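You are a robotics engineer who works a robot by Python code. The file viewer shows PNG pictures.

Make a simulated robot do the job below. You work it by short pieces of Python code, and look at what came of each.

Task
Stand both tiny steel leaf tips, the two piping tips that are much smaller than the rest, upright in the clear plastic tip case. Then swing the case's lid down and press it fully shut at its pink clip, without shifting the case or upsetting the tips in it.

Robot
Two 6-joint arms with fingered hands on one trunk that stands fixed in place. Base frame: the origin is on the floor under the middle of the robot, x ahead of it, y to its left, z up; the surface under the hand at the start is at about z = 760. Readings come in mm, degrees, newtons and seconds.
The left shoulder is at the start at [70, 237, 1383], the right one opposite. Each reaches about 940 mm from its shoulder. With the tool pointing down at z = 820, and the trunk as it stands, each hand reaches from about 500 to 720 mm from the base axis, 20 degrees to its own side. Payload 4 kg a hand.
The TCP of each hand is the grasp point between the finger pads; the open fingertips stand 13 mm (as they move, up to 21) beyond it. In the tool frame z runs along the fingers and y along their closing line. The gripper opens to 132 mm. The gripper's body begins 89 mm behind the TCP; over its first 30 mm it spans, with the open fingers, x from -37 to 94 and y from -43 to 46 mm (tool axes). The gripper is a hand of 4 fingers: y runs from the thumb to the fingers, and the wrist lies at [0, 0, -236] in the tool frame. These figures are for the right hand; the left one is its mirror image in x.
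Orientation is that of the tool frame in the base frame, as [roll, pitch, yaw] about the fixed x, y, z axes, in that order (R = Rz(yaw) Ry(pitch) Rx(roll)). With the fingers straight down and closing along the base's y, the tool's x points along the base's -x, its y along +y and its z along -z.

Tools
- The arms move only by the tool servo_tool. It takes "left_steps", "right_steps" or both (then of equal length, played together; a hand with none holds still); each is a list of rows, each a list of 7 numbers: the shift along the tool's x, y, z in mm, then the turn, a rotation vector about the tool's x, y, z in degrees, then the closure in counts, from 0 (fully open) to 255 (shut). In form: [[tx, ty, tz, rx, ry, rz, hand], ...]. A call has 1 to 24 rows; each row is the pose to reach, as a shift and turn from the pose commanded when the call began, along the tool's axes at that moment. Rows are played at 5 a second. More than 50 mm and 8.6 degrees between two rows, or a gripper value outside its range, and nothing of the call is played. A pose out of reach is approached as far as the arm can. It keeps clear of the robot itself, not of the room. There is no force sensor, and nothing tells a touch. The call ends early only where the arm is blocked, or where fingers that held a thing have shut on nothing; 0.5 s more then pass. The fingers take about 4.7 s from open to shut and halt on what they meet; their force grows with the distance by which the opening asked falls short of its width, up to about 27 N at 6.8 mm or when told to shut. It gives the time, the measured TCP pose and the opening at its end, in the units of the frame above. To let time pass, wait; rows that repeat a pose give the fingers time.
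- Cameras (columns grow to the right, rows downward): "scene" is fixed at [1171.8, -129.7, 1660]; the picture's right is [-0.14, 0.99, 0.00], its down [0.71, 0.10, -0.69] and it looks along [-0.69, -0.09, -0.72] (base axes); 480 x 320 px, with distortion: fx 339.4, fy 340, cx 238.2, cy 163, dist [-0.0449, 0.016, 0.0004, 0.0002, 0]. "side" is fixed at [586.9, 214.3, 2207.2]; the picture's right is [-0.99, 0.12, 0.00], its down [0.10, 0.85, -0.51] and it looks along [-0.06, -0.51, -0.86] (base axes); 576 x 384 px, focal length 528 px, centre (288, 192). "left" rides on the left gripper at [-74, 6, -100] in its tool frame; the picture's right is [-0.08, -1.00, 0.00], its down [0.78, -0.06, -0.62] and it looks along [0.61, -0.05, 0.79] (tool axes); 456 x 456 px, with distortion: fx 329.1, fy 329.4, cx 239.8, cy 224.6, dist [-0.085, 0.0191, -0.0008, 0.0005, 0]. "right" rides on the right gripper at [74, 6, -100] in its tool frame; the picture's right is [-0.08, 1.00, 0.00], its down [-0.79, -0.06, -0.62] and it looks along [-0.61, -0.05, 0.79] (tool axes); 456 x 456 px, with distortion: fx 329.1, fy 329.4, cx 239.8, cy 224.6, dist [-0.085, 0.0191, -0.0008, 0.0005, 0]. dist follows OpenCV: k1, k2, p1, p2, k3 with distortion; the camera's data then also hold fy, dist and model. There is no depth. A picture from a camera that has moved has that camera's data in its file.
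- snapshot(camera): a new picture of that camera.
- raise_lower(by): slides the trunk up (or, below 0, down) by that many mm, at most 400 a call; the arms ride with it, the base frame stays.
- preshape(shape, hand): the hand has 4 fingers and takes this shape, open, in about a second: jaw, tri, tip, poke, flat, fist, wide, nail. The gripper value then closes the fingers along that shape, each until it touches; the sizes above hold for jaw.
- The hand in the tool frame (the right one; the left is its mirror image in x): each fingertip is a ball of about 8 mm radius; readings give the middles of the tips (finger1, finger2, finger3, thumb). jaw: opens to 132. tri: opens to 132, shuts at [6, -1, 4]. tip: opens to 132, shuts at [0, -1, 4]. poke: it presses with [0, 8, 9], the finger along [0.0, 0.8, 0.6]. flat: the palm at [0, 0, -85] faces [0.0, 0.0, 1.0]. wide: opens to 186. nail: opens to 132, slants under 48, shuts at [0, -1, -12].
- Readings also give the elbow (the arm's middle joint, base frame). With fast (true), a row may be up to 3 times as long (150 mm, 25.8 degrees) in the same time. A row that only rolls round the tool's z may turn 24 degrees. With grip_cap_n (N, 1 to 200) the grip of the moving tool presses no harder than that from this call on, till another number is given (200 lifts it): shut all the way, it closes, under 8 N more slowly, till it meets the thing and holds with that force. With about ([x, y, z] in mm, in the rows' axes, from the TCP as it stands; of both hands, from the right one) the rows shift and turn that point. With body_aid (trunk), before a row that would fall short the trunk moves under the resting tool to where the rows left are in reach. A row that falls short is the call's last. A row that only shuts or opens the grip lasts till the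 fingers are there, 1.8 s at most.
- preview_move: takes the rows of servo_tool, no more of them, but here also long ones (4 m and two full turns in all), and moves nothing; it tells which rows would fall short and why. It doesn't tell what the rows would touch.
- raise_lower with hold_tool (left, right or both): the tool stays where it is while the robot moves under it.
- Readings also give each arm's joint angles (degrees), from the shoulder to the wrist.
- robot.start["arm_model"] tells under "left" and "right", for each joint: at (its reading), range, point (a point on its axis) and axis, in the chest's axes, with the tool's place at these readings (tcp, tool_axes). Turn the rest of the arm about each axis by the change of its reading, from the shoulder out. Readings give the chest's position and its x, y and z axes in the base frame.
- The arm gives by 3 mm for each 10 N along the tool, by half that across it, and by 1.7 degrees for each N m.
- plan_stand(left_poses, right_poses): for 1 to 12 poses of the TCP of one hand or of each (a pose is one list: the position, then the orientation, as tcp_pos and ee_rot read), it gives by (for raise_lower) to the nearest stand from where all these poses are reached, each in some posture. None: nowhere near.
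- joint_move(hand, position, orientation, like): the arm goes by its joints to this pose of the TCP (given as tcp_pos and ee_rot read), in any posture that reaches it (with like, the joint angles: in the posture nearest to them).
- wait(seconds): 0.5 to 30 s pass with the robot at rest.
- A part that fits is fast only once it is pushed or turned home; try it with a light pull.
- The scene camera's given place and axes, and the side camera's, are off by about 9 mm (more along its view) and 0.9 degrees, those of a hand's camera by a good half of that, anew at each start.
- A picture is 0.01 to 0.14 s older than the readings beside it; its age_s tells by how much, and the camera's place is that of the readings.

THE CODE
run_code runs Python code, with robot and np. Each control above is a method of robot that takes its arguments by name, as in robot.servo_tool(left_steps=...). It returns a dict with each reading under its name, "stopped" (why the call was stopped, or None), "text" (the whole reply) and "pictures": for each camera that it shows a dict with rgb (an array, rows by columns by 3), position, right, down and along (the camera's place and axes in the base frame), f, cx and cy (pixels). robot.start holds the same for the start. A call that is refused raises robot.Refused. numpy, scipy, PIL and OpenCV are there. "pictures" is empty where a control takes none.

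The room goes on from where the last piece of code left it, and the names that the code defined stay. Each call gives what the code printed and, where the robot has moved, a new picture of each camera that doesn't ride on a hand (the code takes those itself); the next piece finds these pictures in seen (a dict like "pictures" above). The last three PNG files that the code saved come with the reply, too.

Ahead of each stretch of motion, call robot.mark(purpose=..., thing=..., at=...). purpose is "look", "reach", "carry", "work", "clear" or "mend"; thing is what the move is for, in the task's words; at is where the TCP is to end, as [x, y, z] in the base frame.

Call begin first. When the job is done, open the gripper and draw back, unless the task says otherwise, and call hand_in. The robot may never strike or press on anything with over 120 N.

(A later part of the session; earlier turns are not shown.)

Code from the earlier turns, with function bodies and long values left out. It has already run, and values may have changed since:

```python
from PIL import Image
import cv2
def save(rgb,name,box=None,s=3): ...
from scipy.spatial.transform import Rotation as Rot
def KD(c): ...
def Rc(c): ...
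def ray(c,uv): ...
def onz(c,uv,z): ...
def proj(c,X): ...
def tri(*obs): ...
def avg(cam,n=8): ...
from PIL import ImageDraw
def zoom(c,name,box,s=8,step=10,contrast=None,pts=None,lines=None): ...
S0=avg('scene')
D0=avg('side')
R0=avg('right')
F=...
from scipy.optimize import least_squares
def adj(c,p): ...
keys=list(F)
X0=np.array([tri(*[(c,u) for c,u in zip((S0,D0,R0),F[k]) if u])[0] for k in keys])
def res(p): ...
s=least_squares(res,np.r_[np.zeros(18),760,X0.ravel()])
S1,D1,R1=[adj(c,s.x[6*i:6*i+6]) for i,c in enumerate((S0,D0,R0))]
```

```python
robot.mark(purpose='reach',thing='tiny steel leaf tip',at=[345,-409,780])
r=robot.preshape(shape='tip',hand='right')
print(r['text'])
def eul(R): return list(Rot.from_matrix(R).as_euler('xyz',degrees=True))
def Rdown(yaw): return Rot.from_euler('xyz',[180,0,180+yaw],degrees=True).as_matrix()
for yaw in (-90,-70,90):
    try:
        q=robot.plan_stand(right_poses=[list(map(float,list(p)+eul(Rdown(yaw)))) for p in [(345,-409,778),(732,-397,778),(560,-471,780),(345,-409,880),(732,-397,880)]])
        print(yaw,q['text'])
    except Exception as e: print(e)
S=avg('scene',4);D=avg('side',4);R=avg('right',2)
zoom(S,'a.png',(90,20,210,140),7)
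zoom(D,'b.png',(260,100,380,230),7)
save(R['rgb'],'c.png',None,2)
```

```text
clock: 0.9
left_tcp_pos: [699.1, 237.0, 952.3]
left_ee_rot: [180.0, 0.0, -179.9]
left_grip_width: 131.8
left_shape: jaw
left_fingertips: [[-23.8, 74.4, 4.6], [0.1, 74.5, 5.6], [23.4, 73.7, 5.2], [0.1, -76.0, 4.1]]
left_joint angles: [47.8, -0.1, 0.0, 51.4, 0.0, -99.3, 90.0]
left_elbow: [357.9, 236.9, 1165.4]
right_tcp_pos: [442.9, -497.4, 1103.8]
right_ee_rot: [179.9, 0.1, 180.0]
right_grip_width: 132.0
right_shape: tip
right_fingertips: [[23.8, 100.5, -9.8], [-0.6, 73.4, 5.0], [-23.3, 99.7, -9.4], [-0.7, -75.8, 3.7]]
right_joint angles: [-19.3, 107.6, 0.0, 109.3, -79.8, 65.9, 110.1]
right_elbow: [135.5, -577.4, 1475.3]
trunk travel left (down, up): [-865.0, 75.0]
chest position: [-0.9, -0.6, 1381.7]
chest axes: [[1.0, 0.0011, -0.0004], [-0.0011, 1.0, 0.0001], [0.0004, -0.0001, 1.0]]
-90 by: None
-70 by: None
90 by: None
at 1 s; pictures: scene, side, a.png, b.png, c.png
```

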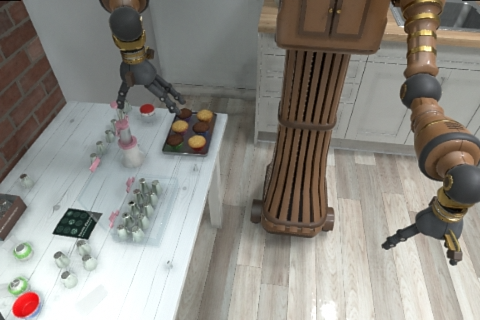

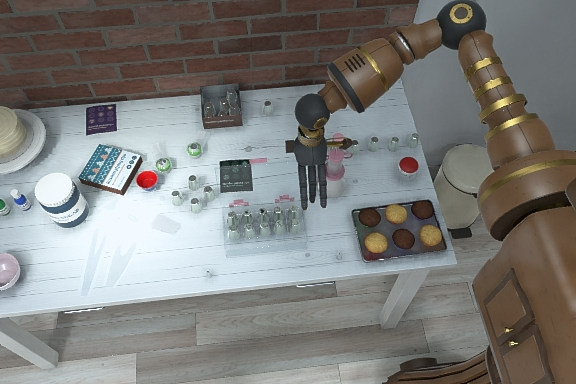

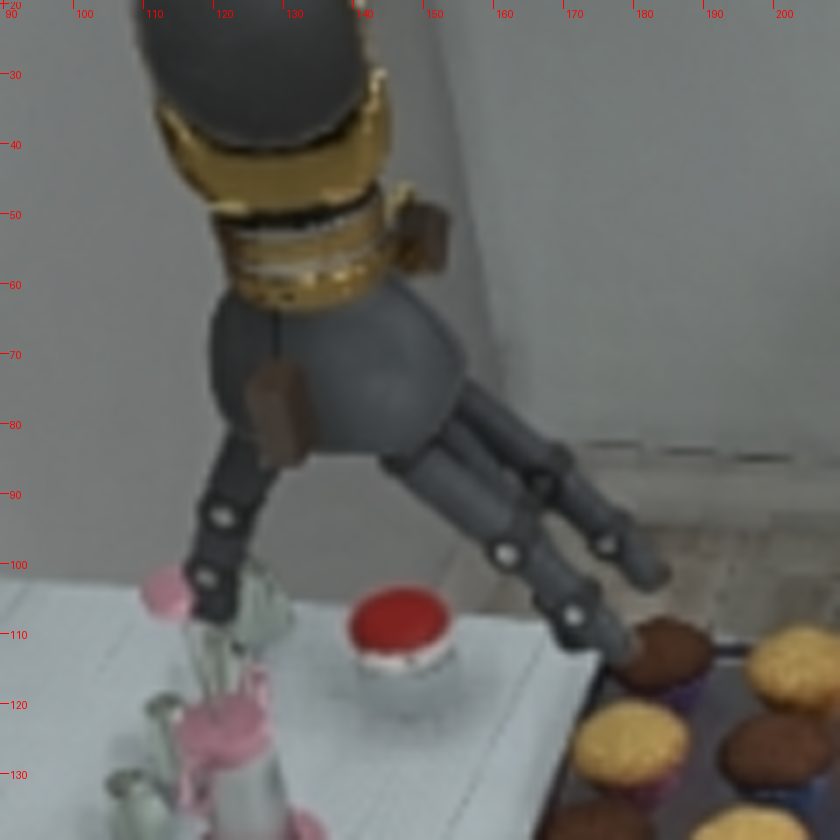

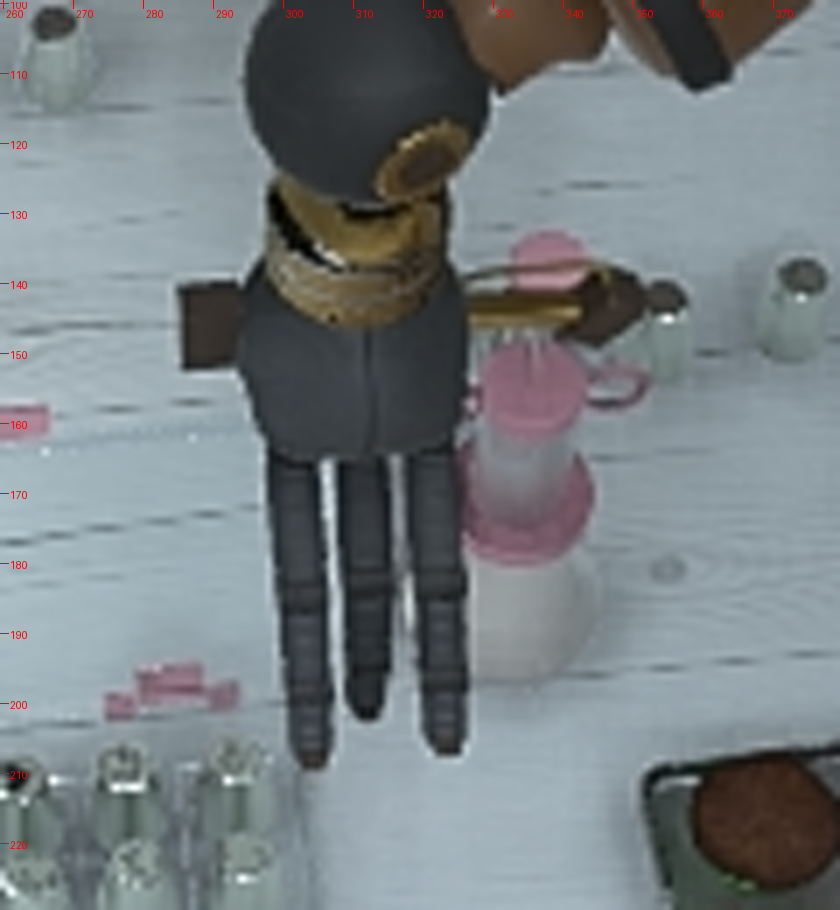

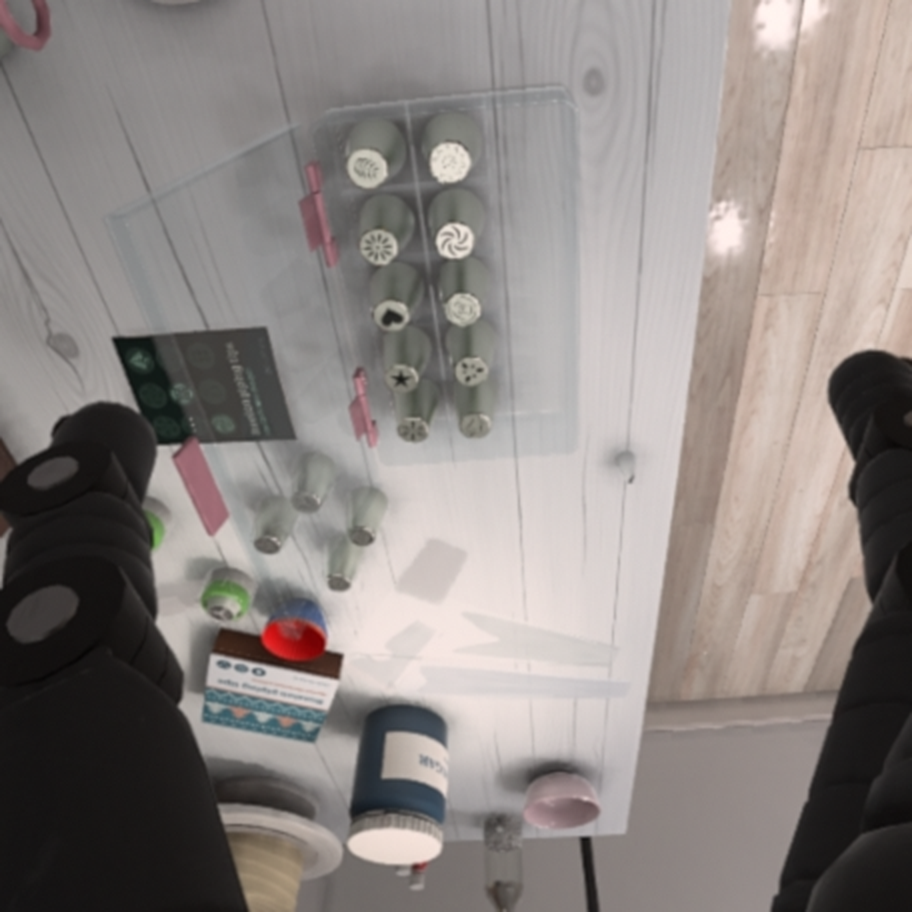

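```python
AM=robot.start['arm_model']['right']
q0=np.array(AM['at']);PT=np.array(AM['point']);AX=np.array(AM['axis']);RG=np.array(AM['range'])
IDX=[0,1,3,4,5,6]
def fk(q,cz=1381.7,full=False):
    R=np.eye(3);t=np.zeros(3);pts=[]
    for i in range(7):
        pts.append(R@PT[i]+t)
        if i==2: continue
        Ri=Rot.from_rotvec(AX[i]/np.linalg.norm(AX[i])*np.radians(q[i]-q0[i])).as_matrix()
        t=R@(PT[i]-Ri@PT[i])+t;R=R@Ri
    off=np.array([1.8,1.0,cz])
    p=R@np.array(AM['tcp'])+t+off;Rt=R@np.array(AM['tool_axes']).T
    return (p,Rt,np.array(pts)+off) if full else (p,Rt)
def ik(p,R,cz,qs):
    def f(x):
        q=np.zeros(7);q[IDX]=x;pp,RR=fk(q,cz)
        return np.r_[pp-p,np.degrees(Rot.from_matrix(RR@R.T).as_rotvec())*5]
    s=least_squares(f,np.clip(np.array(qs)[IDX],RG[IDX,0]+.1,RG[IDX,1]-.1),bounds=(RG[IDX,0],RG[IDX,1]),max_nfev=60)
    q=np.zeros(7);q[IDX]=s.x;return q,np.linalg.norm(s.fun)
print(fk(q0))
for cz in (1450,1382,1330,1280,1230,1180,1130):
    print('cz',cz)
    for p in [(345,-409,778),(345,-409,860),(732,-397,778),(732,-397,860),(620,-471,780),(480,-471,780),(558,-640,965),(558,-430,815)]:
        q,e=ik(np.array(p,float),Rdown(-90),cz,q0)
        print('  ',p,q,round(e,1),fk(q,cz,True)[2][3])
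```

```text
(array([ 442.7, -497.4, 1103.9]), array([[-1.,  0.,  0.],
       [ 0.,  1.,  0.],
       [-0.,  0., -1.]]))
cz 1450
   (345, -409, 778) [ -11.6   26.5    0.    83.9 -150.3   74.   172. ] 29.4 [  37.4 -395.4 1129.8]
   (345, -409, 860) [ -11.6   32.5    0.    93.5 -144.4   84.2  172. ] 61.8 [  41.4 -428.2 1147.9]
   (732, -397, 778) [-66.  147.    0.   91.1 -15.1   8.7 162.8] 292.5 [ 358.7 -430.8 1544.1]
   (732, -397, 860) [-66.  147.    0.   87.4  -5.2  12.6 153.2] 230.6 [ 358.7 -430.8 1544.1]
   (620, -471, 780) [  45.4   18.8    0.    10.7 -164.    55.4  157.9] 29.8 [ 335.  -350.9 1234.4]
   (480, -471, 780) [  12.3   24.7    0.    58.7 -154.8   73.8  166.9] 0.0 [ 171.3 -385.6 1138.9]
   (558, -640, 965) [-66.  129.2   0.   74.2 -33.4  29.6 159.7] 77.6 [ 291.  -513.3 1514. ]
   (558, -430, 815) [  24.5   19.     0.    51.1 -162.3   77.4  167.9] 0.0 [ 240.4 -352.2 1154.9]
cz 1382
   (345, -409, 778) [ -11.9   31.6    0.    92.1 -145.3   82.4  172. ] 56.1 [  39.2 -423.3 1077.1]
   (345, -409, 860) [-66.  122.7   0.  104.2 -48.   17.8 172. ] 82.4 [ 261.  -537.2 1432.6]
   (732, -397, 778) [-66.  147.    0.   88.1  -6.6  11.8 154.5] 240.6 [ 358.7 -430.8 1476.1]
   (732, -397, 860) [-66.  147.    0.   83.3  -0.1  17.4 148.3] 187.0 [ 358.7 -430.8 1476.1]
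   (620, -471, 780) [-66.  142.6   0.   89.8 -30.   15.4 172. ] 178.9 [ 344.1 -453.4 1469.6]
   (480, -471, 780) [   8.5   29.2    0.    73.8 -151.    84.3  172. ] 0.8 [ 148.5 -410.3 1077.4]
   (558, -640, 965) [-66.  132.1   0.   66.7 -26.6  39.6 154.8] 34.1 [ 303.6 -501.5 1451.6]
   (558, -430, 815) [-66.  143.8   0.   94.  -28.4  15.2 172. ] 124.1 [ 348.4 -447.1 1471.5]
cz 1330
   (345, -409, 778) [ -10.1   34.5    0.    96.9 -142.9   89.9  172. ] 77.3 [  50.6 -438.4 1033.9]
   (345, -409, 860) [-66.  128.5   0.  103.8 -42.6  19.6 172. ] 81.6 [ 288.  -516.  1392.6]
   (732, -397, 778) [-66.  147.    0.   85.3  -2.1  15.1 150.1] 205.1 [ 358.7 -430.8 1424.1]
   (732, -397, 860) [-66.  147.    0.   79.4   2.5  22.5 146.1] 161.0 [ 358.7 -430.8 1424.1]
   (620, -471, 780) [-66.  145.1   0.   87.4 -27.7  18.4 172. ] 134.6 [ 352.6 -440.7 1421.4]
   (480, -471, 780) [-66.  132.1   0.   94.7 -39.9  17.6 172. ] 83.3 [ 303.7 -501.4 1399.6]
   (558, -640, 965) [-66.  134.    0.   59.7 -22.6  49.  151.7] 6.4 [ 311.7 -493.2 1403.2]
   (558, -430, 815) [-66.  146.6   0.   91.6 -25.8  18.6 172. ] 78.1 [ 357.5 -432.7 1423.6]
cz 1280
   (345, -409, 778) [-66.  125.    0.  104.1 -45.8  18.4 172. ] 78.9 [ 271.9 -529.1 1335.5]
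   (345, -409, 860) [-60.4 128.2   0.  103.9 -42.9  27.5 172. ] 99.6 [ 279.4 -517.3 1362.7]
   (732, -397, 778) [-66.  147.    0.   81.9   1.   19.2 147.3] 176.1 [ 358.7 -430.8 1374.1]
   (732, -397, 860) [-66.  147.    0.   74.7   4.1  28.8 145. ] 144.4 [ 358.7 -430.8 1374.1]
   (620, -471, 780) [-66.  147.    0.   84.5 -25.8  22.2 172. ] 93.8 [ 358.7 -430.8 1374.1]
   (480, -471, 780) [-66.  135.8   0.   92.8 -36.5  20.7 172. ] 41.5 [ 318.7 -485.6 1356.3]
   (558, -640, 965) [-60.1 133.4   0.   59.9 -26.4  54.7 153.5] 0.0 [ 300.4 -496.  1376.1]
   (558, -430, 815) [-66.  147.    0.   89.1 -24.9  21.8 172. ] 38.6 [ 358.7 -430.8 1374.1]
cz 1230
   (345, -409, 778) [-66.  130.4   0.  103.6 -40.8  20.4 172. ] 87.4 [ 296.3 -508.5 1296.3]
   (345, -409, 860) [-51.6 126.    0.  104.3 -45.1  38.5 172. ] 116.2 [ 255.8 -525.7 1336.5]
   (732, -397, 778) [-66.  147.    0.   77.8   3.1  24.6 145.7] 154.0 [ 358.7 -430.8 1324.1]
   (732, -397, 860) [-62.2 147.    0.   74.3  -0.1  33.  149.4] 135.2 [ 351.8 -430.8 1343. ]
   (620, -471, 780) [-66.  147.    0.   80.3 -20.7  27.4 167.1] 58.4 [ 358.7 -430.8 1324.1]
   (480, -471, 780) [-65.9 139.3   0.   90.1 -33.1  25.3 172. ] 21.3 [ 332.2 -469.2 1312.7]
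   (558, -640, 965) [-52.9 132.5   0.   61.6 -31.1  59.5 156. ] 0.0 [ 283.3 -499.8 1351.5]
   (558, -430, 815) [-62.7 147.    0.   88.1 -24.9  27.4 172. ] 23.3 [ 352.8 -430.8 1340.4]
cz 1180
   (345, -409, 778) [-57.2 127.2   0.  104.1 -43.9  31.6 172. ] 105.9 [ 270.5 -521.1 1271.4]
   (345, -409, 860) [-43.1 125.3   0.  104.5 -45.8  48.7 172. ] 129.3 [ 235.8 -528.  1310.3]
   (732, -397, 778) [-65.6 147.    0.   73.3   4.   31.1 145.4] 140.6 [ 358.  -430.8 1276.1]
   (732, -397, 860) [-57.  147.    0.   75.5  -5.2  36.5 154.4] 128.9 [ 340.4 -430.8 1318. ]
   (620, -471, 780) [-66.  147.    0.   74.4 -15.3  35.3 161.6] 36.0 [ 358.7 -430.8 1274.1]
   (480, -471, 780) [-58.3 136.4   0.   91.4 -36.2  32.8 172. ] 33.6 [ 308.6 -482.7 1290.3]
   (558, -640, 965) [-46.9 132.4   0.   61.7 -33.8  64.9 157.3] 0.0 [ 269.3 -500.1 1322.7]
   (558, -430, 815) [-57.1 147.    0.   88.2 -25.5  34.2 172. ] 20.6 [ 340.8 -430.8 1317.3]
cz 1130
   (345, -409, 778) [-48.5 125.6   0.  104.4 -45.5  42.3 172. ] 121.3 [ 248.3 -527.1 1245. ]
   (345, -409, 860) [-34.8 126.    0.  104.8 -45.4  57.8 172. ] 138.6 [ 217.5 -525.4 1285.6]
   (732, -397, 778) [-60.3 147.    0.   74.8  -2.1  34.2 151.4] 132.6 [ 347.9 -430.8 1252.2]
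   (732, -397, 860) [-52.  147.    0.   76.2  -8.9  40.4 158.2] 125.4 [ 327.3 -430.8 1291. ]
   (620, -471, 780) [-60.1 147.    0.   76.  -19.8  40.  165.7] 27.9 [ 347.5 -430.8 1253.1]
   (480, -471, 780) [-50.8 134.4   0.   92.1 -38.4  40.7 172. ] 43.6 [ 285.5 -491.7 1264.4]
   (558, -640, 965) [-42.3 133.2   0.   60.3 -34.9  70.5 157.5] 0.0 [ 259.4 -496.9 1290.9]
   (558, -430, 815) [-51.4 147.    0.   88.3 -26.1  40.8 172. ] 23.9 [ 325.9 -430.8 1293.3]
at 1 s; pictures: none, as the robot has not moved
```

```python
import time
def rod(a,t):
    a=a/np.linalg.norm(a);K=np.array([[0,-a[2],a[1]],[a[2],0,-a[0]],[-a[1],a[0],0]]);return np.eye(3)+np.sin(t)*K+(1-np.cos(t))*K@K
def fk(q,cz=1381.7,full=False):
    R=np.eye(3);t=np.zeros(3);pts=[]
    for i in range(7):
        pts.append(R@PT[i]+t)
        if i==2: continue
        Ri=rod(AX[i],np.radians(q[i]-q0[i]))
        t=R@(PT[i]-Ri@PT[i])+t;R=R@Ri
    off=np.array([1.8,1.0,cz])
    p=R@np.array(AM['tcp'])+t+off;Rt=R@np.array(AM['tool_axes']).T
    return (p,Rt,np.array(pts)+off) if full else (p,Rt)
wrap=lambda a:(a+180)%360-180
def ikfree(p,R,cz,qs):
    q=np.array(qs,float)
    for it in range(60):
        Rr=np.eye(3);t=np.zeros(3);ps=[];axs=[]
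        for i in IDX:
            ps.append(Rr@PT[i]+t);axs.append(Rr@AX[i])
            Ri=rod(AX[i],np.radians(q[i]-q0[i]));t=Rr@(PT[i]-Ri@PT[i])+t;Rr=Rr@Ri
        pp=Rr@np.array(AM['tcp'])+t;RR=Rr@np.array(AM['tool_axes']).T
        e=np.r_[p-np.array([1.8,1,cz])-pp,Rot.from_matrix(R@RR.T).as_rotvec()*300]
        if np.linalg.norm(e)<.05: return wrap(q),True
        J=np.array([np.r_[np.cross(a,pp-c),a*300] for a,c in zip(axs,ps)]).T
        d=np.linalg.solve(J.T@J+25*np.eye(6),J.T@e);d*=min(1,.4/np.abs(d).max())
        q[IDX]+=np.degrees(d)
    return wrap(q),False
def margin(q): return np.minimum(q-RG[:,0],RG[:,1]-q)[IDX].min()
seeds=[[a,b,0,80,c,d,e] for a,b in((-40,125),(15,25)) for c,d,e in((-60,60,100),(-150,80,100),(30,-80,-80),(120,-60,-80))]
def allik(p,R,cz):
    out=[]
    for s_ in seeds:
        q,ok=ikfree(np.array(p,float),R,cz,s_)
        if ok and margin(q)>-8 and not any(np.abs(q-o).max()<1 for o in out): out.append(q)
    return out
for cz in (1382,1330,1280,1230):
    print('cz',cz)
    for p in [(345,-409,778),(345,-409,860),(732,-397,778),(732,-397,860),(620,-471,780),(480,-471,780),(558,-640,965),(558,-430,815)]:
        print('  ',p,[ (list(np.round(q[IDX]).astype(int)),round(margin(q))) for q in allik(p,Rdown(-90),cz)].__repr__().replace('np.int64','').replace('(','').replace(')',''))
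```

```text
cz 1382
   (345, -409, 778) [[-18, 33, 102, -149, 82, -174], -2, [-18, 33, 102, 31, -82, 6], 33]
   (345, -409, 860) [[-72, 135, 114, -133, 17, -89], -6, [-72, 135, 114, 47, -17, 91], -6, [-20, 45, 114, -138, 88, -163], 9, [-20, 45, 114, 41, -88, 17], 27]
   (732, -397, 778) []
   (732, -397, 860) []
   (620, -471, 780) [[46, 20, 20, -165, 68, 160], -1, [46, 20, 20, 15, -68, -20], 18]
   (480, -471, 780) [[8, 29, 74, -151, 84, 172], 0, [8, 29, 74, 29, -84, -8], 31]
   (558, -640, 965) [[37, 43, 51, -147, 96, 155], 17, [37, 43, 51, 33, -96, -25], 19]
   (558, -430, 815) [[21, 22, 66, -160, 89, 171], 1, [21, 22, 66, 20, -89, -9], 26]
cz 1330
   (345, -409, 778) [[-19, 40, 110, -143, 86, -167], 5, [-19, 40, 110, 37, -86, 13], 29]
   (345, -409, 860) [[-60, 124, 121, -116, 28, -113], 6, [-60, 124, 121, 64, -28, 67], 6, [-21, 56, 121, -130, 87, -155], 17, [-21, 56, 121, 50, -87, 25], 23]
   (732, -397, 778) []
   (732, -397, 860) []
   (620, -471, 780) [[38, 22, 43, -163, 83, 164], 1, [38, 22, 43, 17, -83, -16], 32]
   (480, -471, 780) [[7, 33, 83, -147, 91, 176], -4, [7, 33, 83, 33, -91, -4], 24]
   (558, -640, 965) [[-68, 135, 57, -20, 51, 150], -2, [-68, 135, 57, 160, -51, -30], -2, [39, 45, 57, -146, 103, 157], 12, [39, 45, 57, 34, -103, -23], 12]
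   (558, -430, 815) [[21, 24, 75, -157, 97, 174], -2, [21, 24, 75, 23, -97, -6], 18]
cz 1280
   (345, -409, 778) [[-68, 131, 117, -125, 20, -100], -2, [-68, 131, 117, 55, -20, 80], -2, [-21, 49, 117, -135, 88, -160], 12, [-21, 49, 117, 45, -88, 20], 27]
   (345, -409, 860) [[-43, 107, 126, -108, 47, -129], 18, [-43, 107, 126, 72, -47, 51], 18, [-24, 73, 126, -118, 80, -145], 18, [-24, 73, 126, 62, -80, 35], 18]
   (732, -397, 778) []
   (732, -397, 860) []
   (620, -471, 780) [[36, 24, 54, -161, 92, 166], 3, [36, 24, 54, 19, -92, -14], 23]
   (480, -471, 780) [[-73, 143, 90, -36, 17, 179], -7, [-73, 143, 90, 144, -17, -1], -7, [7, 37, 90, -143, 97, 180], -8, [7, 37, 90, 37, -97, 0], 18]
   (558, -640, 965) [[-60, 133, 60, -26, 55, 154], 6, [-60, 133, 60, 154, -55, -26], 6, [42, 47, 60, -145, 109, 157], 6, [42, 47, 60, 35, -109, -23], 6]
   (558, -430, 815) [[-73, 154, 81, -18, 26, 171], -7, [-73, 154, 81, 162, -25, -9], -7, [22, 26, 81, -155, 104, 176], -4, [22, 26, 81, 25, -104, -4], 11]
cz 1230
   (345, -409, 778) [[-54, 119, 123, -112, 33, -120], 12, [-54, 119, 123, 68, -33, 60], 12, [-22, 61, 123, -126, 86, -152], 20, [-22, 61, 123, 54, -86, 28], 21]
   (345, -409, 860) []
   (732, -397, 778) []
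   (732, -397, 860) [[64, 14, 29, 6, -94, -12], 21]
   (620, -471, 780) [[36, 25, 61, -159, 100, 168], 4, [36, 25, 61, 20, -100, -12], 15]
   (480, -471, 780) [[-63, 139, 95, -49, 23, -171], 1, [-63, 139, 95, 131, -23, 9], 3, [8, 41, 95, -138, 102, -176], -4, [8, 41, 95, 42, -102, 4], 13]
   (558, -640, 965) [[-53, 132, 62, -31, 60, 156], 13, [-53, 132, 62, 149, -60, -24], 13, [46, 48, 62, -146, 114, 157], 1, [46, 47, 62, 34, -114, -23], 1]
   (558, -430, 815) [[-65, 152, 86, -25, 29, 176], -5, [-65, 152, 86, 155, -29, -4], -5, [24, 28, 86, -153, 111, 178], -6, [24, 28, 86, 27, -111, -2], 4]
at 1 s; pictures: none, as the robot has not moved
```

```python
def show(p,R,cz):
    return ' | '.join(' '.join(str(int(round(a))) for a in q[IDX])+' m%d'%round(margin(q)) for q in allik(p,R,cz))
for cz in (1200,1180,1150,1120,1080,1040,1000):
    print('cz',cz)
    for p in [(732,-397,778),(732,-397,850),(620,-471,780),(620,-471,850),(345,-409,778)]:
        print('  ',p,show(p,Rdown(-90),cz))
for cz in (1300,1250,1200):
    print('cz',cz)
    for p in [(345,-409,778),(345,-409,850),(500,-471,780),(500,-471,850)]:
        print('  ',p,show(p,Rdown(90),cz))
for p in [(732,-397,778)]:
    print(robot.plan_stand(right_poses=[list(map(float,list(p)+eul(Rdown(-90))))])['text'])
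print('tray',[onz(D1,u,775) for u in [(351,209),(363,262),(432,199),(447,249)]], onz(D1,(376,243),815), tri((S1,(197,142)),(D1,(376,242.5))))
print('edge',[onz(D1,u,761) for u in [(150,298),(300,282),(450,264)]])
```

```text
cz 1200
   (732, -397, 778) 
   (732, -397, 850) 64 14 32 6 -97 -12 m18
   (620, -471, 780) 37 26 65 -159 104 169 m3 | 37 26 65 21 -104 -11 m11
   (620, -471, 850) -64 152 70 -17 44 167 m-5 | -64 152 71 163 -44 -13 m-5 | 41 28 71 -157 113 170 m2 | 41 28 71 23 -113 -10 m2
   (345, -409, 778) -44 108 126 -109 46 -129 m18 | -44 108 126 71 -46 51 m18 | -24 72 126 -119 81 -146 m18 | -24 72 126 61 -81 34 m18
cz 1180
   (732, -397, 778) 66 14 20 6 -87 -13 m18
   (732, -397, 850) 64 14 35 6 -100 -12 m15
   (620, -471, 780) -71 153 67 -13 41 164 m-6 | -71 153 67 167 -41 -16 m-6 | 38 27 67 -158 107 169 m3 | 38 27 67 22 -107 -11 m8
   (620, -471, 850) -61 152 72 -19 46 168 m-5 | -61 152 72 161 -46 -12 m-5 | 42 28 72 -157 115 170 m0 | 42 28 72 23 -115 -10 m0
   (345, -409, 778) -31 89 128 -111 66 -138 m16 | -32 91 128 -110 65 -137 m16 | -32 91 128 70 -65 43 m16 | -31 89 128 69 -67 42 m16
cz 1150
   (732, -397, 778) 64 14 29 6 -93 -12 m22
   (732, -397, 850) 66 14 37 6 -104 -12 m11
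   (620, -471, 780) -67 152 69 -16 43 166 m-5 | -67 152 69 164 -43 -14 m-5 | 39 28 69 -158 110 170 m2 | 39 28 69 22 -110 -10 m5
   (620, -471, 850) -58 151 73 -20 48 169 m-4 | -58 151 73 160 -48 -11 m-4 | 44 29 73 -157 119 171 m-4 | 44 29 73 23 -119 -9 m-4
   (345, -409, 778) 
cz 1120
   (732, -397, 778) 64 14 34 6 -98 -12 m17
   (732, -397, 850) 67 15 39 6 -107 -12 m8
   (620, -471, 780) -63 152 71 -18 45 167 m-5 | -63 152 71 162 -45 -13 m-5 | 41 28 71 -157 114 170 m1 | 41 28 71 23 -114 -10 m1
   (620, -471, 850) -54 151 74 -22 51 170 m-4 | -54 151 74 158 -51 -10 m-4 | 47 29 74 -157 122 171 m-7 | 47 29 74 23 -122 -9 m-7
   (345, -409, 778) 
cz 1080
   (732, -397, 778) 66 14 37 6 -103 -12 m12
   (732, -397, 850) 71 15 39 5 -111 -12 m4
   (620, -471, 780) -58 151 73 -20 48 169 m-4 | -58 151 73 160 -48 -11 m-4 | 44 29 73 -157 119 171 m-4 | 44 29 73 23 -119 -9 m-4
   (620, -471, 850) -50 151 74 -23 55 170 m-4 | -50 151 74 157 -55 -9 m-4
   (345, -409, 778) 
cz 1040
   (732, -397, 778) 68 15 39 6 -108 -12 m7
   (732, -397, 850) 75 14 38 4 -113 -12 m2
   (620, -471, 780) -53 151 74 -22 52 170 m-4 | -53 151 74 158 -52 -10 m-4
   (620, -471, 850) -46 151 73 -23 59 171 m-4 | -46 151 73 157 -59 -9 m-4
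   (345, -409, 778) 
cz 1000
   (732, -397, 778) 71 15 39 5 -111 -12 m4
   (732, -397, 850) 79 14 36 3 -115 -13 m0
   (620, -471, 780) -49 151 74 -23 56 171 m-4 | -49 151 74 157 -56 -9 m-4
   (620, -471, 850) -43 152 72 -23 64 171 m-5 | -43 152 72 157 -64 -9 m-5
   (345, -409, 778) 
cz 1300
   (345, -409, 778) -72 135 114 -133 17 91 m-6 | -72 135 114 47 -17 -89 m-6 | -20 45 114 -138 88 17 m26 | -20 45 114 41 -88 -163 m9
   (345, -409, 850) -54 119 123 -112 34 60 m12 | -22 61 123 -125 86 29 m21 | -22 61 123 55 -86 -151 m21 | -54 119 123 68 -34 -120 m12
   (500, -471, 780) 11 33 83 -147 95 -4 m17 | 11 33 83 33 -95 176 m-4
   (500, -471, 850) -65 142 91 -40 24 2 m1 | -65 142 91 140 -24 -178 m-6 | 12 38 91 -142 103 1 m12 | 12 38 91 38 -103 -179 m-7
cz 1250
   (345, -409, 778) -60 125 121 -116 27 67 m6 | -21 55 121 -130 87 25 m23 | -21 55 121 50 -87 -155 m17 | -60 125 121 64 -27 -113 m6
   (345, -409, 850) 
   (500, -471, 780) -69 143 89 -36 22 -1 m-3 | -69 143 89 144 -22 179 m-7 | 12 37 89 -143 101 0 m14 | 12 37 89 37 -101 180 m-8
   (500, -471, 850) -56 138 96 -48 30 8 m9 | -56 138 96 132 -30 -172 m0 | 14 42 96 -137 109 4 m6 | 14 42 96 43 -109 -176 m-4
cz 1200
   (345, -409, 778) -24 72 126 -119 81 35 m18 | -44 108 126 -109 46 51 m18 | -44 108 126 71 -46 -129 m18 | -24 72 126 61 -81 -145 m18
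   (345, -409, 850) 
   (500, -471, 780) -60 140 94 -45 27 6 m6 | -60 140 94 134 -27 -174 m-2 | 13 40 94 -139 107 3 m8 | 13 40 94 41 -107 -177 m-5
   (500, -471, 850) -48 135 99 -53 36 11 m12 | -48 135 99 127 -36 -169 m3 | 18 45 99 -133 114 7 m1 | 18 45 99 47 -114 -173 m-1
by: None
tray [array([ 281.8, -558.6,  775. ]), array([ 278.6, -378.7,  775. ]), array([  21.1, -565.6,  775. ]), array([  21. , -391.6,  775. ])] [ 238.  -416.8  815. ] (array([ 232.4, -427.6,  793.7]), [0.4, 0.4])
edge [array([ 900.2, -344. ,  761. ]), array([ 469.5, -343.4,  761. ]), array([  19.9, -348.9,  761. ])]
at 1 s; pictures: scene, side
```

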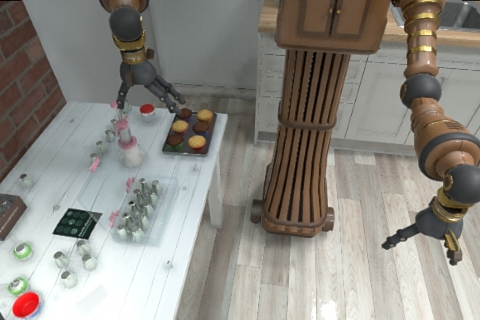

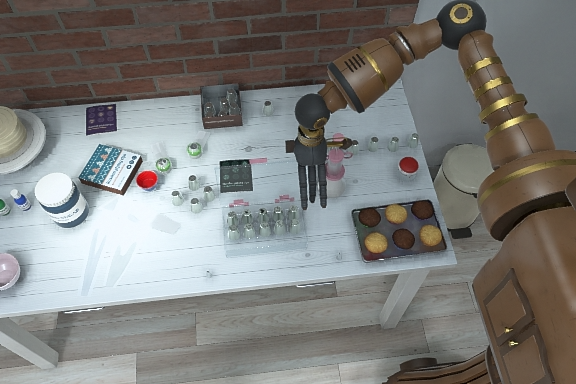

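```python
def ps(plist):
    return robot.plan_stand(right_poses=[list(map(float,list(p)+eul(R))) for p,R in plist])['text']
for p in [(732,-397,782),(732,-397,820),(732,-397,850),(720,-397,782),(710,-397,782),(700,-397,782),(680,-397,782),(620,-471,782),(345,-409,782)]:
    print(p,ps([(p,Rdown(-77))]))
last=r
def pose(r=None):
    r=r or last
    return np.array(r['right_tcp_pos'],float),Rot.from_euler('xyz',r['right_ee_rot'],degrees=True).as_matrix()
def row(p0,R0_,p,R,g):
    return [float(a) for a in np.r_[R0_.T@(np.array(p)-p0),np.degrees(Rot.from_matrix(R0_.T@R).as_rotvec()),g]]
p_,R_=pose()
for p in [(732,-397,782),(345,-409,860)]:
    print(robot.preview_move(right_steps=[row(p_,R_,p,Rdown(-77),0)])['text'])
```

```text
(732, -397, 782) by: None
(732, -397, 820) by: None
(732, -397, 850) by: None
(720, -397, 782) by: None
(710, -397, 782) by: -300.0
(700, -397, 782) by: -300.0
(680, -397, 782) by: -300.0
(620, -471, 782) by: -200.0
(345, -409, 782) by: 0.0
right hand would fall short: row 1 (row 1: joint 2 at its end (1 is at the shoulder); short by 279.0 mm and 48.0 degrees; the last pose is in reach with the trunk moved by -200.0 mm; with body_aid the robot looks for a place from which the rows are in reach)
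right fingertips at the last pose, as now bent (base frame): [[823.0, -353.0, 792.0], [802.0, -382.0, 777.0], [833.0, -398.0, 792.0], [656.0, -415.0, 779.0]]
right hand would fall short: row 1 (row 1: joint 6 at its end (1 is at the shoulder); short by 120.0 mm and 34.0 degrees; another posture of the arm reaches the last pose; with body_aid the robot looks for a place from which the rows are in reach)
right fingertips at the last pose, as now bent (base frame): [[436.0, -365.0, 871.0], [415.0, -393.0, 856.0], [446.0, -410.0, 871.0], [269.0, -427.0, 857.0]]
at 1 s; pictures: scene, side
```

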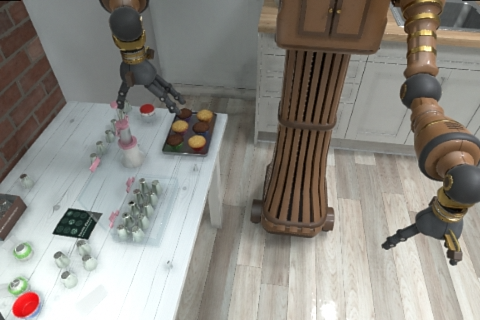

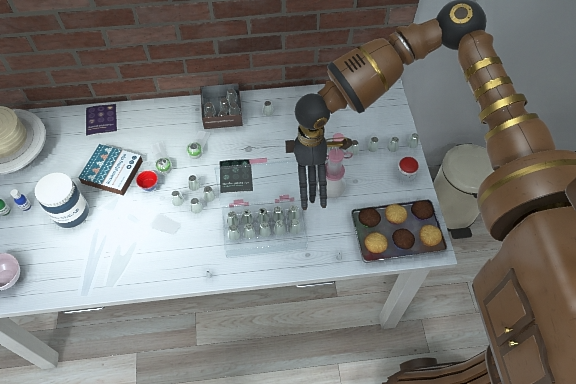

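```python
qn=np.array(last['right_joint angles'])
for tgt in [(345,-409,880),(345,-409,940)]:
    qt,ok=ikfree(np.array(tgt,float),Rdown(-77),1381.7,[-20,45,0,114,41,-88,4]);print(qt,ok)
    for s_ in np.linspace(0,1,11):
        q=qn+(qt-qn)*s_;p,R,pts=fk(q,1381.7,True)
        a=p_;b=np.array(tgt);u=(b-a)/np.linalg.norm(b-a);d=p-a-u*np.clip((p-a)@u,0,np.linalg.norm(b-a))
        print(round(s_,1),p,'wrist',pts[5],'elbow',pts[3],round(np.linalg.norm(d)))
```

```text
[-20.6  48.7   0.  117.1  44.7 -88.2   7. ] True
0.0 [ 442.9 -497.3 1104. ] wrist [ 442.4 -497.7 1340.3] elbow [ 136.7 -577.2 1474. ] 0
0.1 [ 479.6 -419.6 1096.3] wrist [ 431.8 -500.4 1313.1] elbow [ 125.1 -586.5 1440.2] 84
0.2 [ 523.5 -370.5 1117.5] wrist [ 421.2 -500.2 1286.4] elbow [ 113.  -592.2 1405.8] 151
0.3 [ 566.9 -360.5 1147.5] wrist [ 410.5 -497.1 1260.3] elbow [ 100.7 -594.  1371. ] 190
0.4 [ 600.2 -387.  1165.2] wrist [ 400.1 -491.3 1235.2] elbow [  88.1 -592.1 1336.3] 202
0.5 [ 614.4 -435.5 1155.2] wrist [ 389.8 -482.8 1211.2] elbow [  75.6 -586.3 1302.1] 189
0.6 [ 603.4 -484.7 1113.1] wrist [ 379.9 -472.  1188.7] elbow [  63.2 -576.9 1268.6] 161
0.7 [ 565.7 -513.9 1046.7] wrist [ 370.4 -459.  1167.8] elbow [  51.  -563.9 1236.3] 136
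0.8 [ 504.9 -510.   972.9] wrist [ 361.4 -444.  1148.6] elbow [  39.2 -547.4 1205.4] 118
0.9 [ 428.2 -471.6  911.9] wrist [ 352.9 -427.2 1131.4] elbow [  28.  -527.6 1176.4] 74
1.0 [ 345. -409.  880.] wrist [ 345.1 -409.  1116.3] elbow [  17.3 -504.7 1149.4] 0
[-22.6  63.9   0.  124.1  56.4 -84.7  17.4] True
0.0 [ 442.9 -497.3 1104. ] wrist [ 442.4 -497.7 1340.3] elbow [ 136.7 -577.2 1474. ] 0
0.1 [ 475.2 -414.5 1099.9] wrist [ 432.6 -494.9 1318. ] elbow [ 128.4 -584.5 1448.8] 86
0.2 [ 514.7 -358.9 1123.4] wrist [ 422.7 -490.4 1296.8] elbow [ 119.6 -589.7 1423.3] 157
0.3 [ 555.7 -340.5 1155.6] wrist [ 412.6 -484.3 1276.8] elbow [ 110.5 -592.9 1397.6] 200
0.4 [ 589.8 -357.7 1176.6] wrist [ 402.6 -476.7 1258.1] elbow [ 101.  -594.  1371.8] 215
0.5 [ 607.7 -397.8 1172.3] wrist [ 392.6 -467.8 1240.7] elbow [  91.1 -593.  1346.2] 204
0.6 [ 602.  -442.3 1138.2] wrist [ 382.7 -457.8 1224.8] elbow [  81.1 -590.  1320.8] 172
0.7 [ 569.4 -472.7 1081.5] wrist [ 373.  -446.7 1210.4] elbow [  70.8 -584.9 1295.8] 131
0.8 [ 511.  -476.9 1017.8] wrist [ 363.4 -434.8 1197.5] elbow [  60.5 -577.8 1271.4] 103
0.9 [ 433.  -452.9  965.5] wrist [ 354.1 -422.2 1186.1] elbow [  50.1 -568.6 1247.6] 64
1.0 [ 345. -409.  940.] wrist [ 345.1 -409.  1176.3] elbow [  39.7 -557.6 1224.7] 0
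at 1 s; pictures: none, as the robot has not moved
```

```python
HP=np.array([[23.5,100,-10],[-23.5,100,-10],[0,74,5],[0,-76,4],[94,6,-100],[-55,0,-110]])
tgt=[345,-409,875]
qt,ok=ikfree(np.array(tgt,float),Rdown(-77),1381.7,[-20,45,0,114,41,-88,4])
mn=[]
for s_ in np.linspace(0,1,21):
    p,R=fk(qn+(qt-qn)*s_);W=p+HP@R.T
    mn.append((W[:,1].min(),W[np.argmin(W[:,1]),2],W[:,2].min()))
mn=np.array(mn);print(mn.T)
assert mn[:,0].min()>-610 and mn[:,2].min()>850
robot.mark(purpose='reach',thing='near tiny steel leaf tip',at=[345,-409,782])
last=robot.joint_move(hand='right',position=tgt,orientation=[float(a) for a in eul(Rdown(-77))],like=[float(a) for a in qt])
def rep(r):
    for k in ('stopped','clock','right_tcp_pos','right_ee_rot','right_grip_width','right_fingertips','right_joint angles','chest position'): print(k,r.get(k))
rep(last)
A1=avg('right',6)
zoom(A1,'a.png',(0,0,456,456),2,50)
```

```text
[[-573.2 -530.2 -490.1 -456.5 -440.5 -441.1 -447.2 -458.  -471.9 -487.5
  -503.2 -517.5 -529.  -538.4 -544.3 -541.5 -532.3 -521.  -505.2 -485.5
  -462.6]
 [1099.8 1077.7 1066.8 1065.6 1218.7 1224.8 1229.2 1230.6 1228.  1220.8
  1208.8 1192.3 1172.  1017.3  984.8  952.6 1070.6 1045.4 1022.3 1001.9
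   985. ]
 [1099.1 1077.7 1066.8 1065.6 1071.6 1081.7 1092.5 1101.1 1104.8 1101.7
  1090.9 1072.4 1047.3 1017.3  984.8  952.6  923.2  899.   881.6  872.2
   870. ]]
stopped None
clock 6.0
right_tcp_pos [345.5, -409.1, 875.6]
right_ee_rot [179.9, 0.1, 102.9]
right_grip_width 131.9
right_fingertips [[23.0, 102.7, -11.9], [-0.6, 73.4, 5.0], [-23.1, 102.9, -12.0], [-0.7, -75.8, 3.7]]
right_joint angles [-20.3, 47.2, 0.0, 116.4, 43.4, -88.4, 6.2]
chest position [1.3, -0.5, 1381.8]
at 6 s; pictures: scene, side, a.png
```

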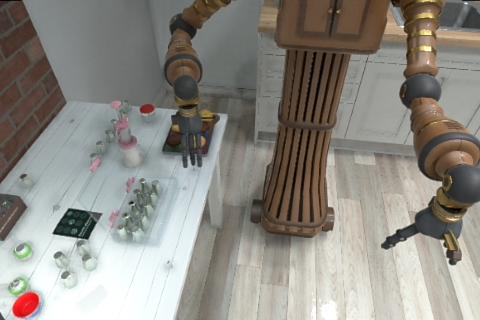

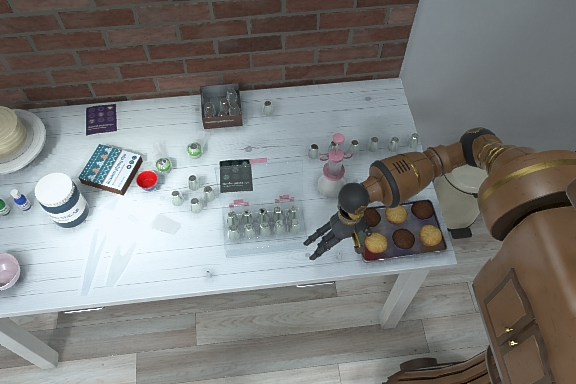

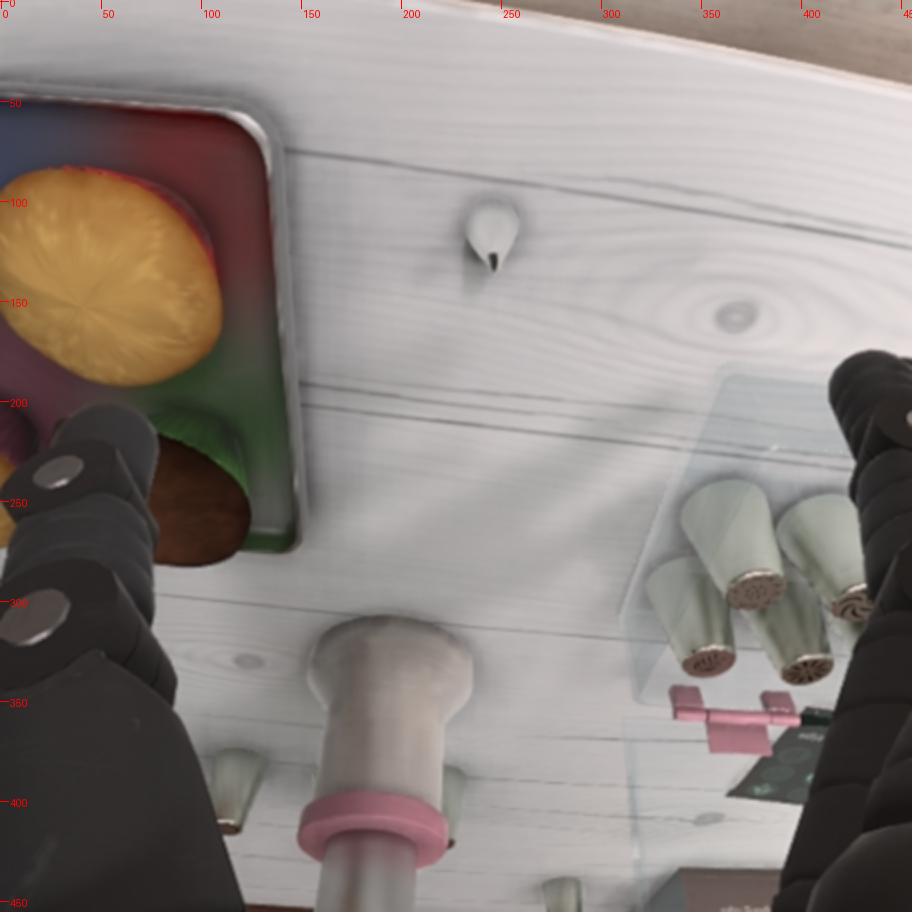

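```python
zoom(A1,'a.png',(220,90,270,145),18,5,contrast=(0,100))
zoom(A1,'b.png',(300,140,456,400),4,10,contrast=(25,100))
zoom(A1,'c.png',(300,230,456,430),5,10)
print(onz(A1,(245.5,113),761),onz(A1,(246.3,130),788),onz(A1,(367.5,157.5),761))
```

```text
[ 348.5 -410.3  761. ] [ 348.6 -411.1  788. ] [ 440.8 -428.8  761. ]
at 6 s; pictures: a.png, b.png, c.png
```

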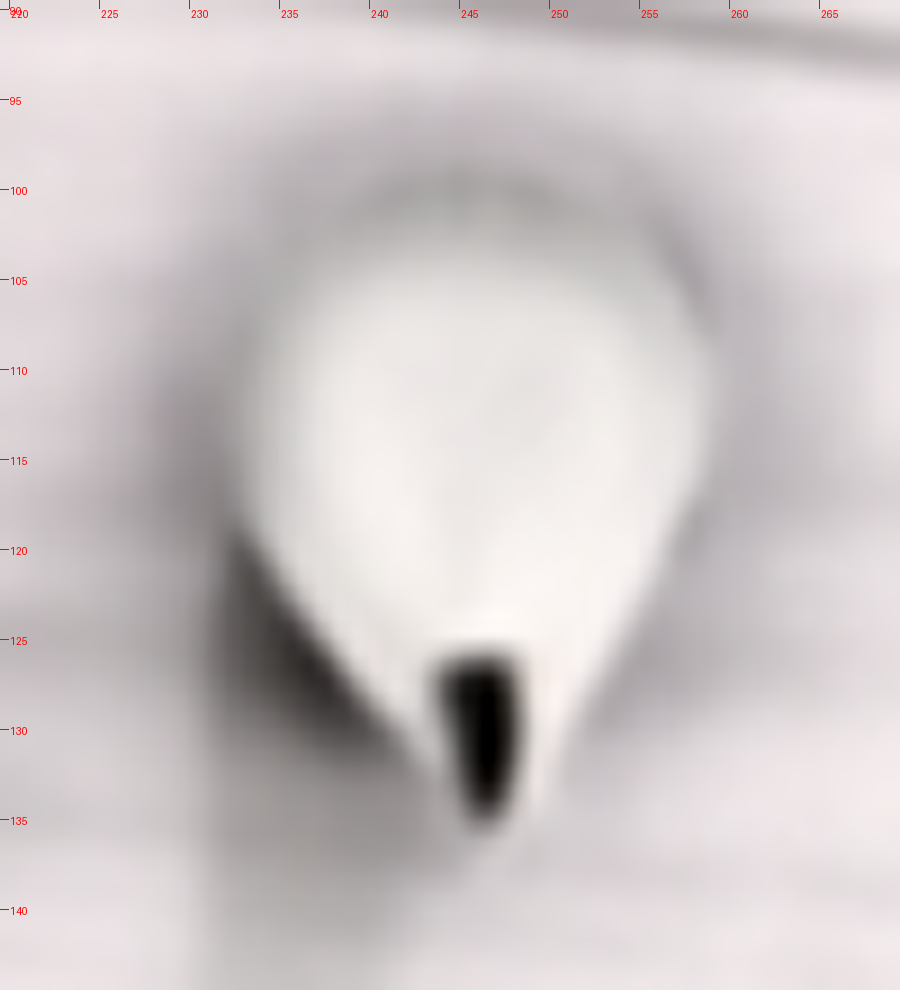

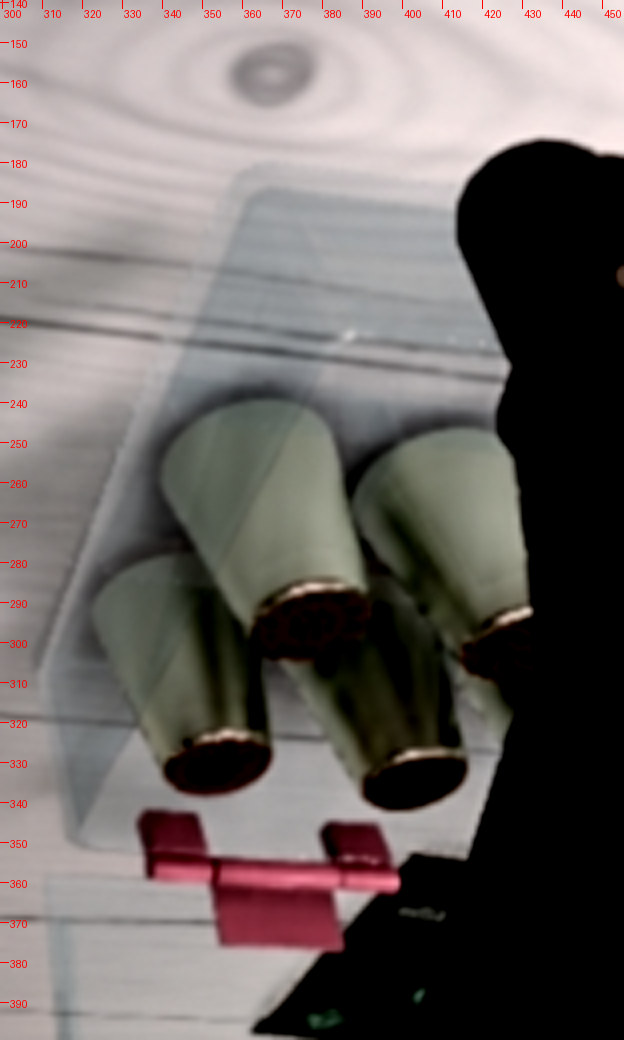

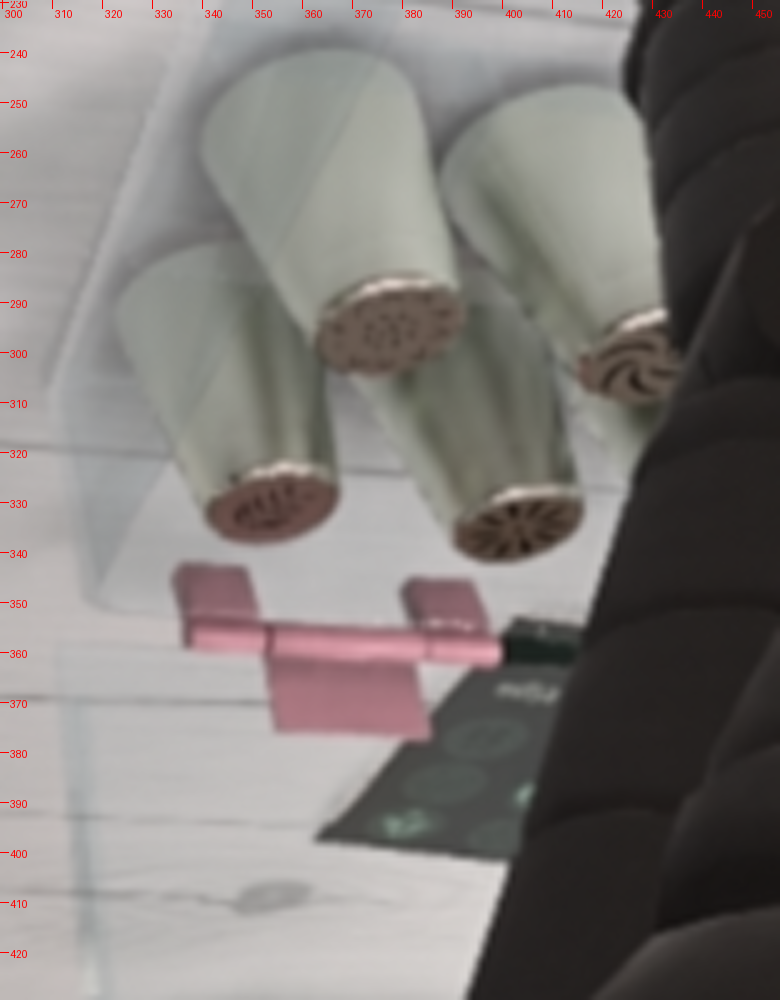

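```python
def hadj(c,p):
    c=dict(c);M=Rc(c).T
    c['position']=np.array(c['position'])+M@p[:3]
    M=M@Rot.from_rotvec(np.radians(p[3:6])).as_matrix()
    c['right'],c['down'],c['along']=M.T; return c
CAM={'S':S0,'D':D0,'R0':R0,'A1':A1}
OB={k:{n:u for n,u in zip(('S','D','R0'),v) if u} for k,v in F.items()}
for k,u in {'knotA':(367.5,157.8),'knotB':(354.5,408.7),'tip2':(246.3,130.5),'b00':(354,330.5),'b10':(377.5,295.3),'card1':(402,352.7)}.items(): OB[k]['A1']=u
OB['card3']={'A1':(362,397.3),'R0':(55.7,168),'D':(249,158.7)}
OB['b01']={'A1':(403,334.7),'R0':(188.9,123),'D':(277,208.7),'S':(136.3,191)}
OB['h1']['A1']=(368,358.3)
OB['knotC']={'A1':(123.5,330),'D':(355,181)}
def BA():
    global HE,ZT,PX,CA
    keys=list(OB);hs=[n for n in CAM if n not in 'SD']
    X0=np.array([tri(*[(CAM[n],u) for n,u in OB[k].items()])[0] for k in keys])
    nh=len(hs)
    def cams(p):
        cs={'S':adj(S0,p[0:6]),'D':adj(D0,p[6:12])}
        for i,n in enumerate(hs): cs[n]=adj(hadj(CAM[n],p[12:18]),p[19+6*i:25+6*i])
        return cs
    def res(p):
        cs=cams(p);X=p[19+6*nh:].reshape(-1,3);r=[]
        for n,c in cs.items():
            js=[j for j,k in enumerate(keys) if n in OB[k]]
            if js: r+=list(((proj(c,X[js])-np.array([OB[keys[j]][n] for j in js]))/0.5).ravel())
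        for j,k in enumerate(keys):
            if k[:4] in('knot','card'): r.append((X[j,2]-p[18]-(.5 if k[0]=='c' else 0))/0.3)
        r+=list(p[0:3]/6)+list(p[3:6]/.55)+list(p[6:9]/6)+list(p[9:12]/.55)+list(p[12:15]/3)+list(p[15:18]/.35)+[(p[18]-760)/5]
        r+=list((p[19:19+6*nh].reshape(-1,6)/[.4,.4,.4,.07,.07,.07]).ravel())
        return np.array(r)
    s=least_squares(res,np.r_[np.zeros(18),760,np.zeros(6*nh),X0.ravel()],loss='soft_l1',f_scale=2)
    HE=s.x[12:18];ZT=s.x[18];PX=dict(zip(keys,s.x[19+6*nh:].reshape(-1,3)));CA=cams(s.x)
    sd=np.sqrt(np.diag(np.linalg.inv(s.jac.T@s.jac)))
    print('cost',round(s.cost,1),'HE',np.round(HE,2).tolist(),sd[12:18],'ZT',round(ZT,1),round(sd[18],1))
BA()
for k,x in PX.items(): print(k,x)
c=CA['A1']
print('base',[onz(c,u,ZT) for u in [(245.5,99.3),(232.3,113),(259,112)]])
print('rim',[onz(c,(386.5,223),z) for z in (795,800,805)],onz(c,(362,181),ZT),onz(c,(362,187),ZT+2),[onz(c,(318,350),z) for z in (795,800,805)])
print(proj(c,pose()[0]+np.array(last['right_fingertips'])@pose()[1].T))
```

```text
cost 21.0 HE [-0.79, 1.11, 2.52, 0.31, -0.32, 0.28] [1.6 1.8 2.1 0.2 0.2 0.2] ZT 761.9 3.2
knotA [ 437.8 -430.1  761.8]
heart [ 558.3 -567.5  809.1]
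star [ 606.6 -568.2  809.5]
card1 [ 580.8 -670.7  762.4]
card2 [ 684.5 -673.8  762.5]
tip1 [ 731.6 -398.2  788.3]
clip [ 558.5 -640.3  971.9]
knotB [ 582.2 -836.1  761.8]
tip2 [ 346.9 -411.1  790.9]
b00 [ 464.5 -566.1  810.2]
b10 [ 465.5 -518.3  810.6]
b04 [ 651.2 -567.1  809.2]
b14 [ 651.2 -520.9  809.5]
h1 [ 487.3 -596.1  817.5]
h2 [ 627.6 -597.2  811. ]
card3 [ 578.2 -793.2  762.4]
b01 [ 511.7 -567.6  810. ]
knotC [ 248.2 -668.4  761.9]
base [array([ 345.5, -402.1,  761.9]), array([ 338.3, -412.1,  761.9]), array([ 355.4, -409. ,  761.9])]
rim [array([ 453.4, -461.1,  795. ]), array([ 450. , -457.7,  800. ]), array([ 446.7, -454.3,  805. ])] [ 440.7 -448.7  761.9] [ 441.6 -452.6  763.9] [array([ 452.4, -623.7,  795. ]), array([ 449.1, -615.7,  800. ]), array([ 445.8, -607.8,  805. ])]
[[579.7 153.1]
 [439.2 194.4]
 [516.8 262.6]
 [ 58.  222.5]]
at 6 s; pictures: none, as the robot has not moved
```

```python
from scipy.spatial.transform import Slerp
G=0
def cnt(w): return int(round(255*(1-w/132)))
def play(seq,**kw):
    """seq: list of (p,R,g) in base frame; relative to the measured pose"""
    global last,G
    p0,R0_=pose()
    rows=[row(p0,R0_,p,R,int(round(g))) for p,R,g in seq]
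    last=robot.servo_tool(right_steps=rows,**kw);G=seq[-1][2]
    rep(last)
    if 'short' in last['text'] or last['stopped']: print(last['text'])
def line(p1,R1_,g1,n,start=None,ease=True):
    p0,R0_,g0=start or (*pose(),G)
    sl=Slerp([0,1],Rot.from_matrix([R0_,R1_]));out=[]
    for i in range(1,n+1):
        t=i/n;s_=(0.5*t+0.5*(3*t*t-2*t**3)) if ease else t
        out.append((p0+(np.array(p1,float)-p0)*s_,sl(min(s_,1)).as_matrix(),g0+(g1-g0)*t))
    return out
RY=Rdown(-77)
FT={'A1':(last['right_fingertips'],pose())}
play(line([347.5,-410.5,812],RY,cnt(34),18))
A2=avg('right',6);FT['A2']=(last['right_fingertips'],pose())
c=hadj(A2,HE)
def ball(c,X,r=8):
    d=X-c['position'];L=np.linalg.norm(d);d/=L;a=np.cross(d,[0,0,1.]);a/=np.linalg.norm(a);b=np.cross(d,a)
    t=np.linspace(0,2*np.pi,40);return proj(c,X+r*L/np.sqrt(L*L-r*r)*(np.outer(np.cos(t),a)+np.outer(np.sin(t),b)))
def circ(c,X,r):
    t=np.linspace(0,2*np.pi,40);return proj(c,np.array(X)+r*np.c_[np.cos(t),np.sin(t),0*t])
def tips(): return pose()[0]+np.array(last['right_fingertips'])@pose()[1].T
zoom(A2,'a.png',(0,0,456,456),2,50)
zoom(A2,'b.png',(150,130,340,260),6,10,lines=[ball(c,tips()[1]),ball(c,tips()[3]),circ(c,[346.9,-410.8,ZT],8.8)],pts=proj(c,PX['tip2']))
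D=avg('side',4);zoom(D,'c.png',(290,190,400,290),8)
```

```text
stopped None
clock 10.1
right_tcp_pos [347.0, -409.7, 811.1]
right_ee_rot [180.0, 0.0, 102.8]
right_grip_width 36.2
right_fingertips [[23.0, 102.7, -11.9], [0.7, 24.6, 5.6], [-23.1, 102.9, -12.0], [0.5, -27.2, 3.4]]
right_joint angles [-18.3, 36.9, 0.0, 107.1, 34.8, -85.4, -2.6]
chest position [1.4, -0.4, 1381.8]
at 10 s; pictures: scene, side, a.png, b.png, c.png
```

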